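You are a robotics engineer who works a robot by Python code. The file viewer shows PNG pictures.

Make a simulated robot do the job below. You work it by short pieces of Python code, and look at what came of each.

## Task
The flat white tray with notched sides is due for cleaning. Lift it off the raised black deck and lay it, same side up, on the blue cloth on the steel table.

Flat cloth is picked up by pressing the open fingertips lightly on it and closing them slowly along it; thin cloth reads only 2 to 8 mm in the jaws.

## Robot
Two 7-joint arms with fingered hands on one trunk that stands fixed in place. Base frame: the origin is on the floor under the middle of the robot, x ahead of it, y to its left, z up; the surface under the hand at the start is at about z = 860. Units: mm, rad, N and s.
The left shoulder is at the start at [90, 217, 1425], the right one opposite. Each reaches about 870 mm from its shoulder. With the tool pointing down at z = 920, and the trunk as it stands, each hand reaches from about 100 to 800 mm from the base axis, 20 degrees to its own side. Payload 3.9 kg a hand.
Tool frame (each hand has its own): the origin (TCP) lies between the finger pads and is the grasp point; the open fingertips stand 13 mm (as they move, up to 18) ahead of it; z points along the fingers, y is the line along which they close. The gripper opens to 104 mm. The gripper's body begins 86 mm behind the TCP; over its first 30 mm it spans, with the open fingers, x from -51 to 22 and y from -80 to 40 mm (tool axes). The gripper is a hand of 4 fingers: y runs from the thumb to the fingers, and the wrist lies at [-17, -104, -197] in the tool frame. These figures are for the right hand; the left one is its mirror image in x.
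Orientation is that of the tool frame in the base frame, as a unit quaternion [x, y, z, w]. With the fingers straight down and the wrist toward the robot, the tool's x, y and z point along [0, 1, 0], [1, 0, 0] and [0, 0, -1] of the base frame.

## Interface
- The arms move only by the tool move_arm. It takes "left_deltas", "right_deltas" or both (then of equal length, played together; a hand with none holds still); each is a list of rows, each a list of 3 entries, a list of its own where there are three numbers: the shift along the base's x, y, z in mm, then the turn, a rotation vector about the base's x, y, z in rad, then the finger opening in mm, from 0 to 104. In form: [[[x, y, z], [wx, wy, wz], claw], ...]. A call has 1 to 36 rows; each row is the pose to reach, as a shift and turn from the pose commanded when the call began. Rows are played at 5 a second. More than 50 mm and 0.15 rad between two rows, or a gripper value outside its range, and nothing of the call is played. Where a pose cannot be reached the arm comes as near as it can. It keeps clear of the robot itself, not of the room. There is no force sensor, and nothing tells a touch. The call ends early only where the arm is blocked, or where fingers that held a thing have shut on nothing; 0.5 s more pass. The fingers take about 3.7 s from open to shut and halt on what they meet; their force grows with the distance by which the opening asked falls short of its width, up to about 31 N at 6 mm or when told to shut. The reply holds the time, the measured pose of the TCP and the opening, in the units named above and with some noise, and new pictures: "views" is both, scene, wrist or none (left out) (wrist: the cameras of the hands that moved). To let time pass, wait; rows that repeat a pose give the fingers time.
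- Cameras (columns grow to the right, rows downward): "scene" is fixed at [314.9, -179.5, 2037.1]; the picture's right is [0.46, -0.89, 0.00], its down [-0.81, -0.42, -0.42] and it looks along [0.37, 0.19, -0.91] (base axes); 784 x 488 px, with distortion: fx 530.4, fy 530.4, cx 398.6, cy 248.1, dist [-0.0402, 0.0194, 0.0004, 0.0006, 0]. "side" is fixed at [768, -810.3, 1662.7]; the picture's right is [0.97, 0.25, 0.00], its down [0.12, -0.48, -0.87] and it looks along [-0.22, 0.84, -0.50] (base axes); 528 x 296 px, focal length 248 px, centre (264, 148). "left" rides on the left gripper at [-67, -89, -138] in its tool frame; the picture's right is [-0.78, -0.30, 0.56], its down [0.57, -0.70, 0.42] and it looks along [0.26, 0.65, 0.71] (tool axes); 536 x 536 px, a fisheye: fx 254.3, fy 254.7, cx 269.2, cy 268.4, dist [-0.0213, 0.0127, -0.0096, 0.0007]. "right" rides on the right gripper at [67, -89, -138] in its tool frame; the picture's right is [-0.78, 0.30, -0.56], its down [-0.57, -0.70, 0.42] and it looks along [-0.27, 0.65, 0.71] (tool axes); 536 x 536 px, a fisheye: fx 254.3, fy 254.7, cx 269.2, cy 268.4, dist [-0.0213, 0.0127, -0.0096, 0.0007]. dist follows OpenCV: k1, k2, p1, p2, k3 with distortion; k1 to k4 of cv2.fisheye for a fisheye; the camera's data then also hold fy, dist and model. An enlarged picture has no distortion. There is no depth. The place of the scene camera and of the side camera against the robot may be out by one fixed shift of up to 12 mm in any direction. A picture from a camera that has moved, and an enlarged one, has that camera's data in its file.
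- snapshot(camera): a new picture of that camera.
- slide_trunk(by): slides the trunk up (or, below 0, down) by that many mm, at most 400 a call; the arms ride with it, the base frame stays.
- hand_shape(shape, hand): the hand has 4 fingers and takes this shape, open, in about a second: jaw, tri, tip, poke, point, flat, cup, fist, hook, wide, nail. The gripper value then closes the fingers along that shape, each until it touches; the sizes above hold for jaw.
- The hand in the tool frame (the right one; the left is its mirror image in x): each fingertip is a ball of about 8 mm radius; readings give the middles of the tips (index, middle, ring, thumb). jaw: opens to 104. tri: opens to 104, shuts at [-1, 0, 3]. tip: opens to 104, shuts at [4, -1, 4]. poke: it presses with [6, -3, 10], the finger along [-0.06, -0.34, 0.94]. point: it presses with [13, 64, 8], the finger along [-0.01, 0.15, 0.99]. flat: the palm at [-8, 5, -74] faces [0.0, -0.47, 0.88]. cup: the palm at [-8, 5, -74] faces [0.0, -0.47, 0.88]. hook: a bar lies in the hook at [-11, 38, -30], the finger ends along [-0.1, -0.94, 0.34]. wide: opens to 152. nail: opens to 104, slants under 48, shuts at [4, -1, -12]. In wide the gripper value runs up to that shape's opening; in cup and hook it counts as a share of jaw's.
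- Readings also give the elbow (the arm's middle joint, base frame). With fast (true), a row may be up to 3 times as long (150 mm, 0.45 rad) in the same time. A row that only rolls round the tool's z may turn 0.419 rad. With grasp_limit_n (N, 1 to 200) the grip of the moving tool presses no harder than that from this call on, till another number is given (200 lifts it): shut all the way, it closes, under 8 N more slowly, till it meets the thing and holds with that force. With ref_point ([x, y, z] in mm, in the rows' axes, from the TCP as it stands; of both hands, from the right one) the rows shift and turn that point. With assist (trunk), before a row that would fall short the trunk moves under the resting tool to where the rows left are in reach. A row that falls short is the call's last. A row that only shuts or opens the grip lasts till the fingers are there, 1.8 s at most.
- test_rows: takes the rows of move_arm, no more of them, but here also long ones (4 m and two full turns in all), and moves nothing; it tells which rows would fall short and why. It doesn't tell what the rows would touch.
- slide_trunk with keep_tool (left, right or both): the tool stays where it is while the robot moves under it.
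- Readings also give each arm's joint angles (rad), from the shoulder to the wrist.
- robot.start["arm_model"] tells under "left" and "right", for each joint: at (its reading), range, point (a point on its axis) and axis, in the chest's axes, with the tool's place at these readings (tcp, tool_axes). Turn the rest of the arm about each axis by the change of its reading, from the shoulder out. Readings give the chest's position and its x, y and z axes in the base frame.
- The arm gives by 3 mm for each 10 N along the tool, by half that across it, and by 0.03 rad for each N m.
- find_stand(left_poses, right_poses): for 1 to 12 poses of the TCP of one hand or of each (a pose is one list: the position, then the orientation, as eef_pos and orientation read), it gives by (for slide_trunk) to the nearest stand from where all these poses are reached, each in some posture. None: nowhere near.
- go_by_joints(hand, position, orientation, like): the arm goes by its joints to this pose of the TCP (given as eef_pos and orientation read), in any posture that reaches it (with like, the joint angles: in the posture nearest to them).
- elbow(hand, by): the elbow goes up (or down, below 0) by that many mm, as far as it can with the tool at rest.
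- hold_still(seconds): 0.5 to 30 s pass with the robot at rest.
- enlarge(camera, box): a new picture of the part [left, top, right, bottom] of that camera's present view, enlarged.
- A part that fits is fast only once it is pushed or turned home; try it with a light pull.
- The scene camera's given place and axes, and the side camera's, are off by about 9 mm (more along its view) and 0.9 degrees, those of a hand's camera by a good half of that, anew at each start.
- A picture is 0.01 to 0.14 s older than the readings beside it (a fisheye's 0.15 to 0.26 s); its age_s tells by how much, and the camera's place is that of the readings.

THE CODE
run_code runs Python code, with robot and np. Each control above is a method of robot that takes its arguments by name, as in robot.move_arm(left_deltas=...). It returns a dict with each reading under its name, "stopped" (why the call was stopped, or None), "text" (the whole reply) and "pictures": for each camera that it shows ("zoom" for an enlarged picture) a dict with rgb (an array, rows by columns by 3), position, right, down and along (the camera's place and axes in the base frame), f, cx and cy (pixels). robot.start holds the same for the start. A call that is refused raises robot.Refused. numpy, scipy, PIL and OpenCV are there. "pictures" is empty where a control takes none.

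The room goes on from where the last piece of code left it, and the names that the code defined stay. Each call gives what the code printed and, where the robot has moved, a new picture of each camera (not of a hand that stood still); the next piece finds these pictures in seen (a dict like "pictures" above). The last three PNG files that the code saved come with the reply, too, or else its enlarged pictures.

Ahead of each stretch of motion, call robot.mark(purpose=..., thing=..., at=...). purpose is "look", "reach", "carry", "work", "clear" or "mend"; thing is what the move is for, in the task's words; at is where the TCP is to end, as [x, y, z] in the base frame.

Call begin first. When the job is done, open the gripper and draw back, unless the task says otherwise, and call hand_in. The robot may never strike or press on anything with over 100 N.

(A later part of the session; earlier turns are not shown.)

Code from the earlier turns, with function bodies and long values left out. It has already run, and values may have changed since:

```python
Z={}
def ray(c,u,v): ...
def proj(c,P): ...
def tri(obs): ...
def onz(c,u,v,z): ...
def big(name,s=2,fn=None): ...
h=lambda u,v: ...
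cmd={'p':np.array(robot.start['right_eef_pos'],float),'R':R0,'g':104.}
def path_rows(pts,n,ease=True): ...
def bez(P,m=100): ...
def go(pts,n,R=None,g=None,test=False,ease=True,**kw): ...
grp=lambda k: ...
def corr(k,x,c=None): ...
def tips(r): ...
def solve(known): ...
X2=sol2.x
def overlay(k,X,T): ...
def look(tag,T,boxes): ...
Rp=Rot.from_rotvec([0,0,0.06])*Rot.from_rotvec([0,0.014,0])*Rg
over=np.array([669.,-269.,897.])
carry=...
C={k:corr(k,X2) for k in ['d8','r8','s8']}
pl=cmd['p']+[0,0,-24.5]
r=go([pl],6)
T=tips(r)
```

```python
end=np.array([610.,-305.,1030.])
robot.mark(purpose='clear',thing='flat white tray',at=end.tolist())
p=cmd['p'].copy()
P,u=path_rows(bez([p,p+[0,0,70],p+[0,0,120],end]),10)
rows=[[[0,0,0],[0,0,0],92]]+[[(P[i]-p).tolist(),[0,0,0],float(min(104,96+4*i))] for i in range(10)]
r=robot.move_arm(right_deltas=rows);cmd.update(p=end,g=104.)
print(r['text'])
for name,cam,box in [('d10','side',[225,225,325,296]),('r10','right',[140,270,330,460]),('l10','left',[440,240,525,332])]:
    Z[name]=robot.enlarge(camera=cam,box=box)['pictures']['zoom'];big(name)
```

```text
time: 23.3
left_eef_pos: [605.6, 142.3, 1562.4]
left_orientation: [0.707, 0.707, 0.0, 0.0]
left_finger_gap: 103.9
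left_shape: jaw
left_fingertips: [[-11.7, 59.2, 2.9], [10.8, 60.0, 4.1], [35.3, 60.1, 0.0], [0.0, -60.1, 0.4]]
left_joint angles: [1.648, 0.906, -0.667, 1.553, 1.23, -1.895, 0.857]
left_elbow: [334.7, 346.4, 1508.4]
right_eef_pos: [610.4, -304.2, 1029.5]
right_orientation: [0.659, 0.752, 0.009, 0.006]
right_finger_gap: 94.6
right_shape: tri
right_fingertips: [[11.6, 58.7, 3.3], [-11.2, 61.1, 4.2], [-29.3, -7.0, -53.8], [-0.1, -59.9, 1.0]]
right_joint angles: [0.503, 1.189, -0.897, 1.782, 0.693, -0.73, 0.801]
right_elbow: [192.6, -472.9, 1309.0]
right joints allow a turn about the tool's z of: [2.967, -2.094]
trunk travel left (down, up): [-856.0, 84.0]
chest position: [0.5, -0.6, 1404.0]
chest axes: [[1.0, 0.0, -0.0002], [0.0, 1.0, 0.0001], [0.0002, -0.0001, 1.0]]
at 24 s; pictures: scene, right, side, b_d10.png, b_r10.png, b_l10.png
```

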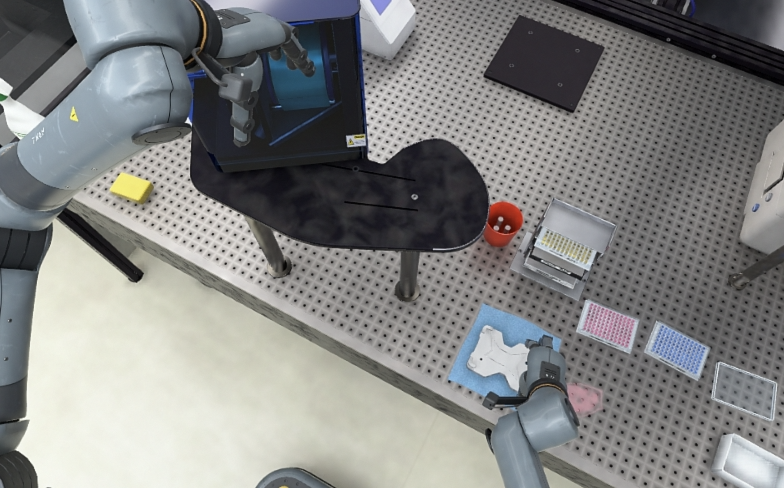

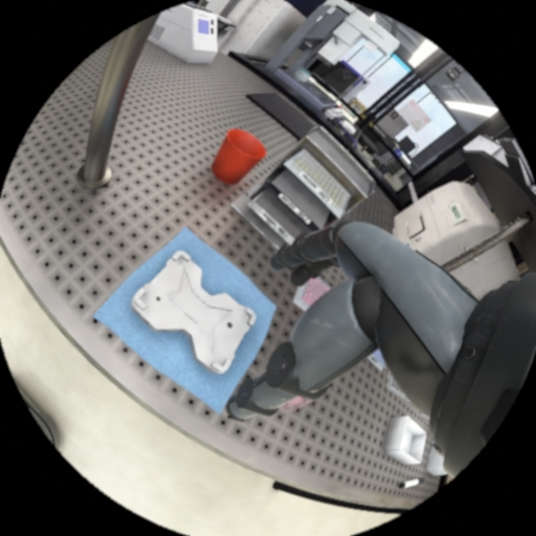

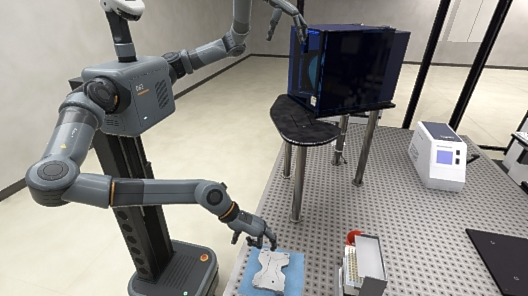

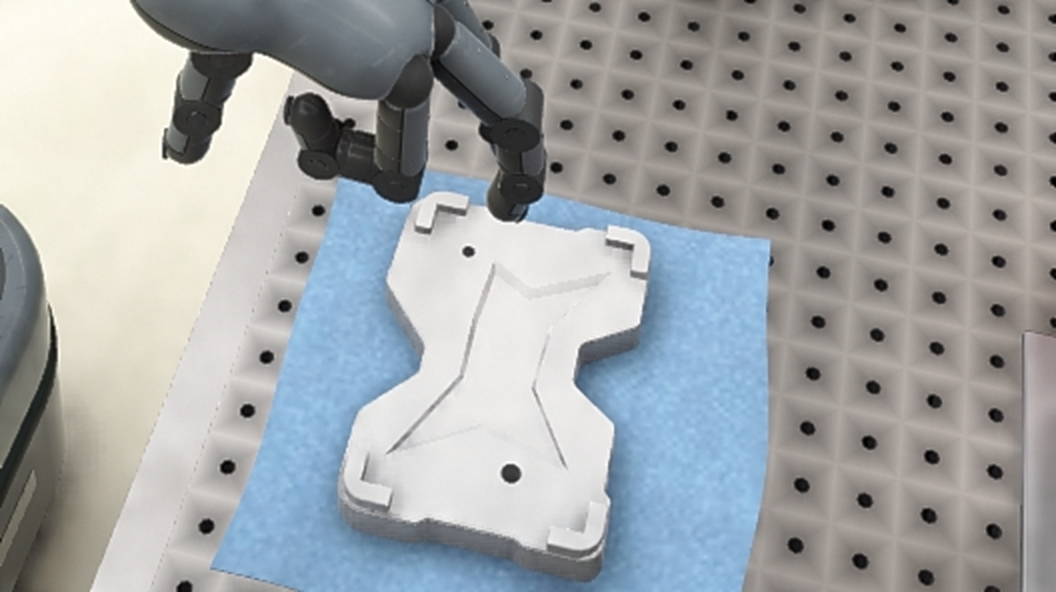

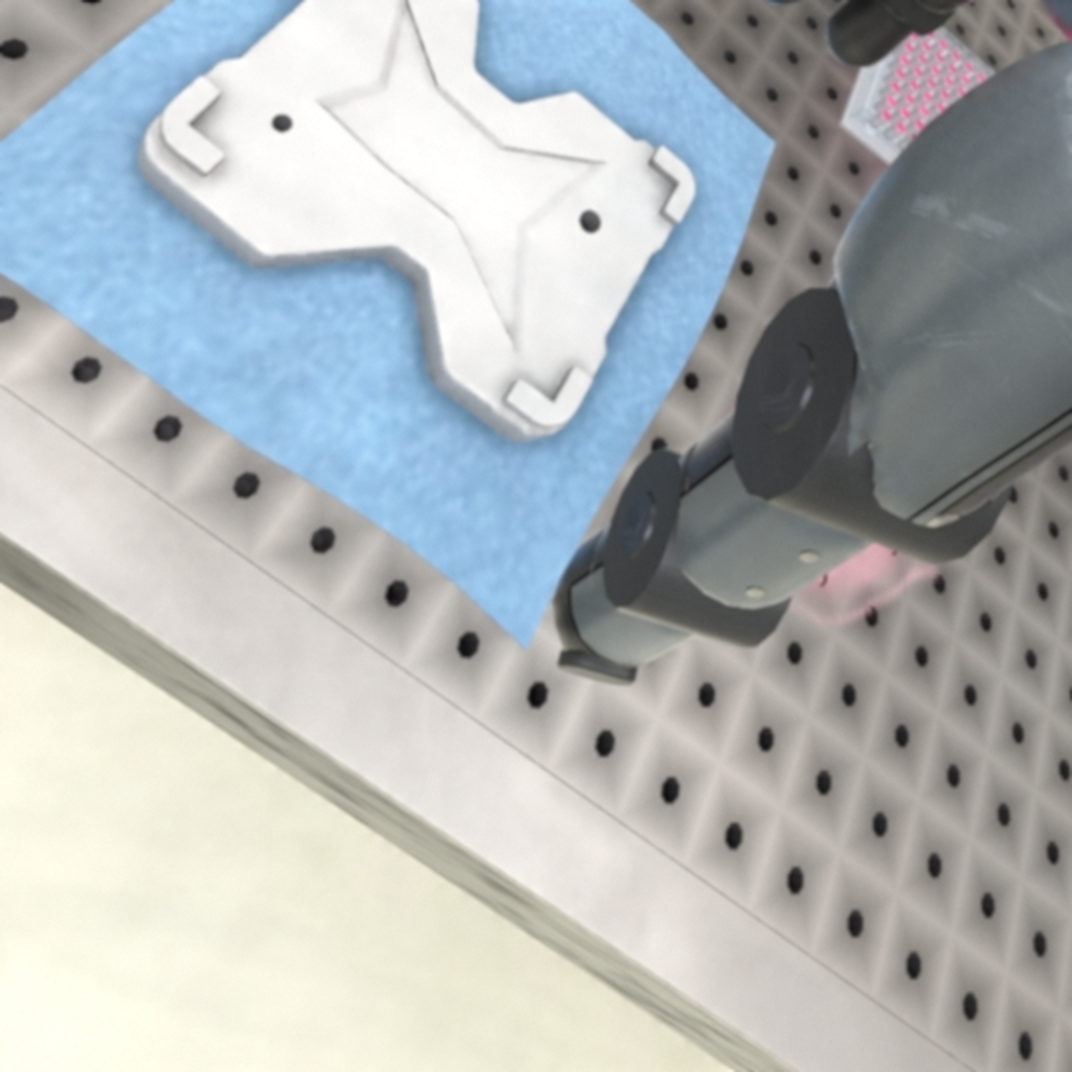

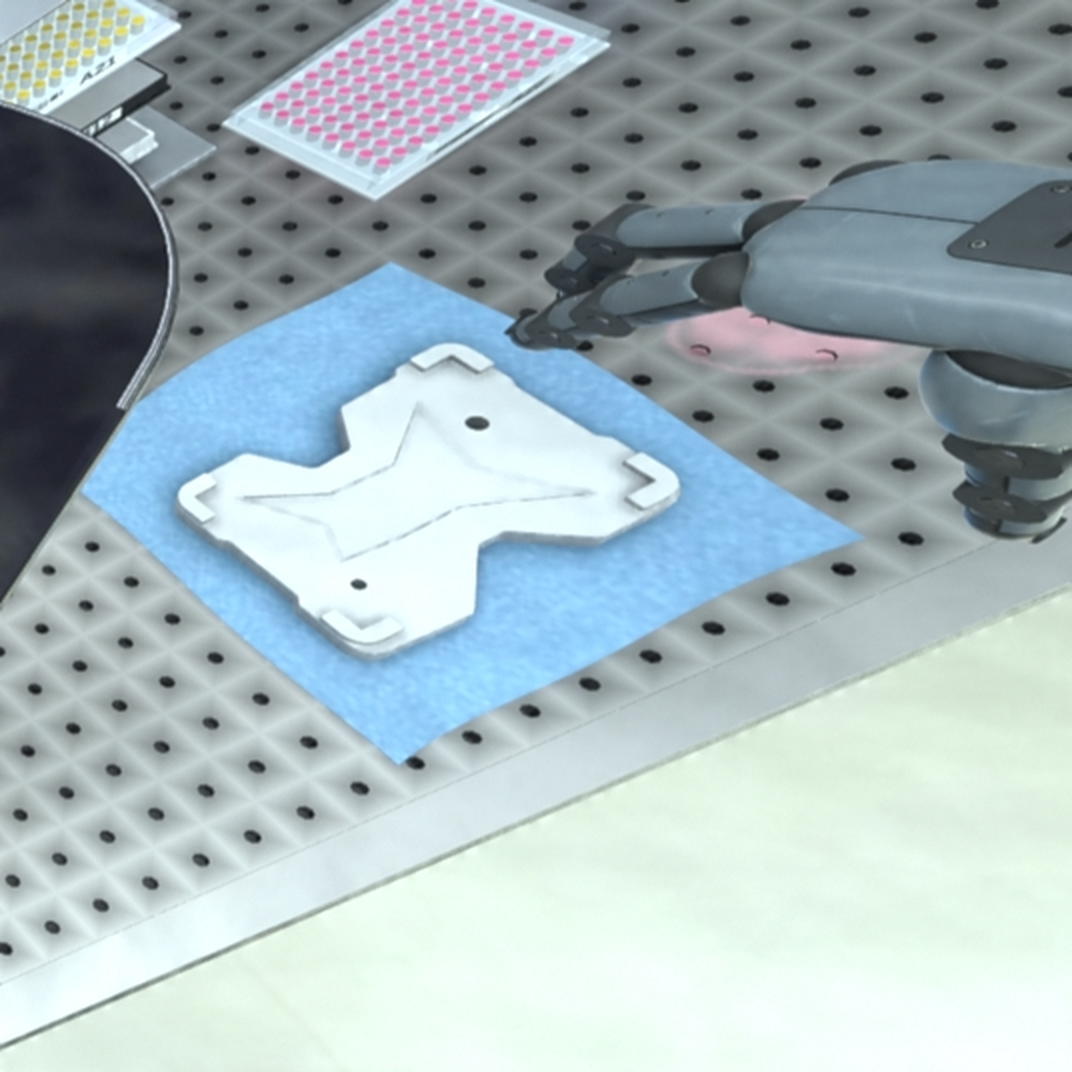

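Request:
hand_in()

```text
Handed in.
```

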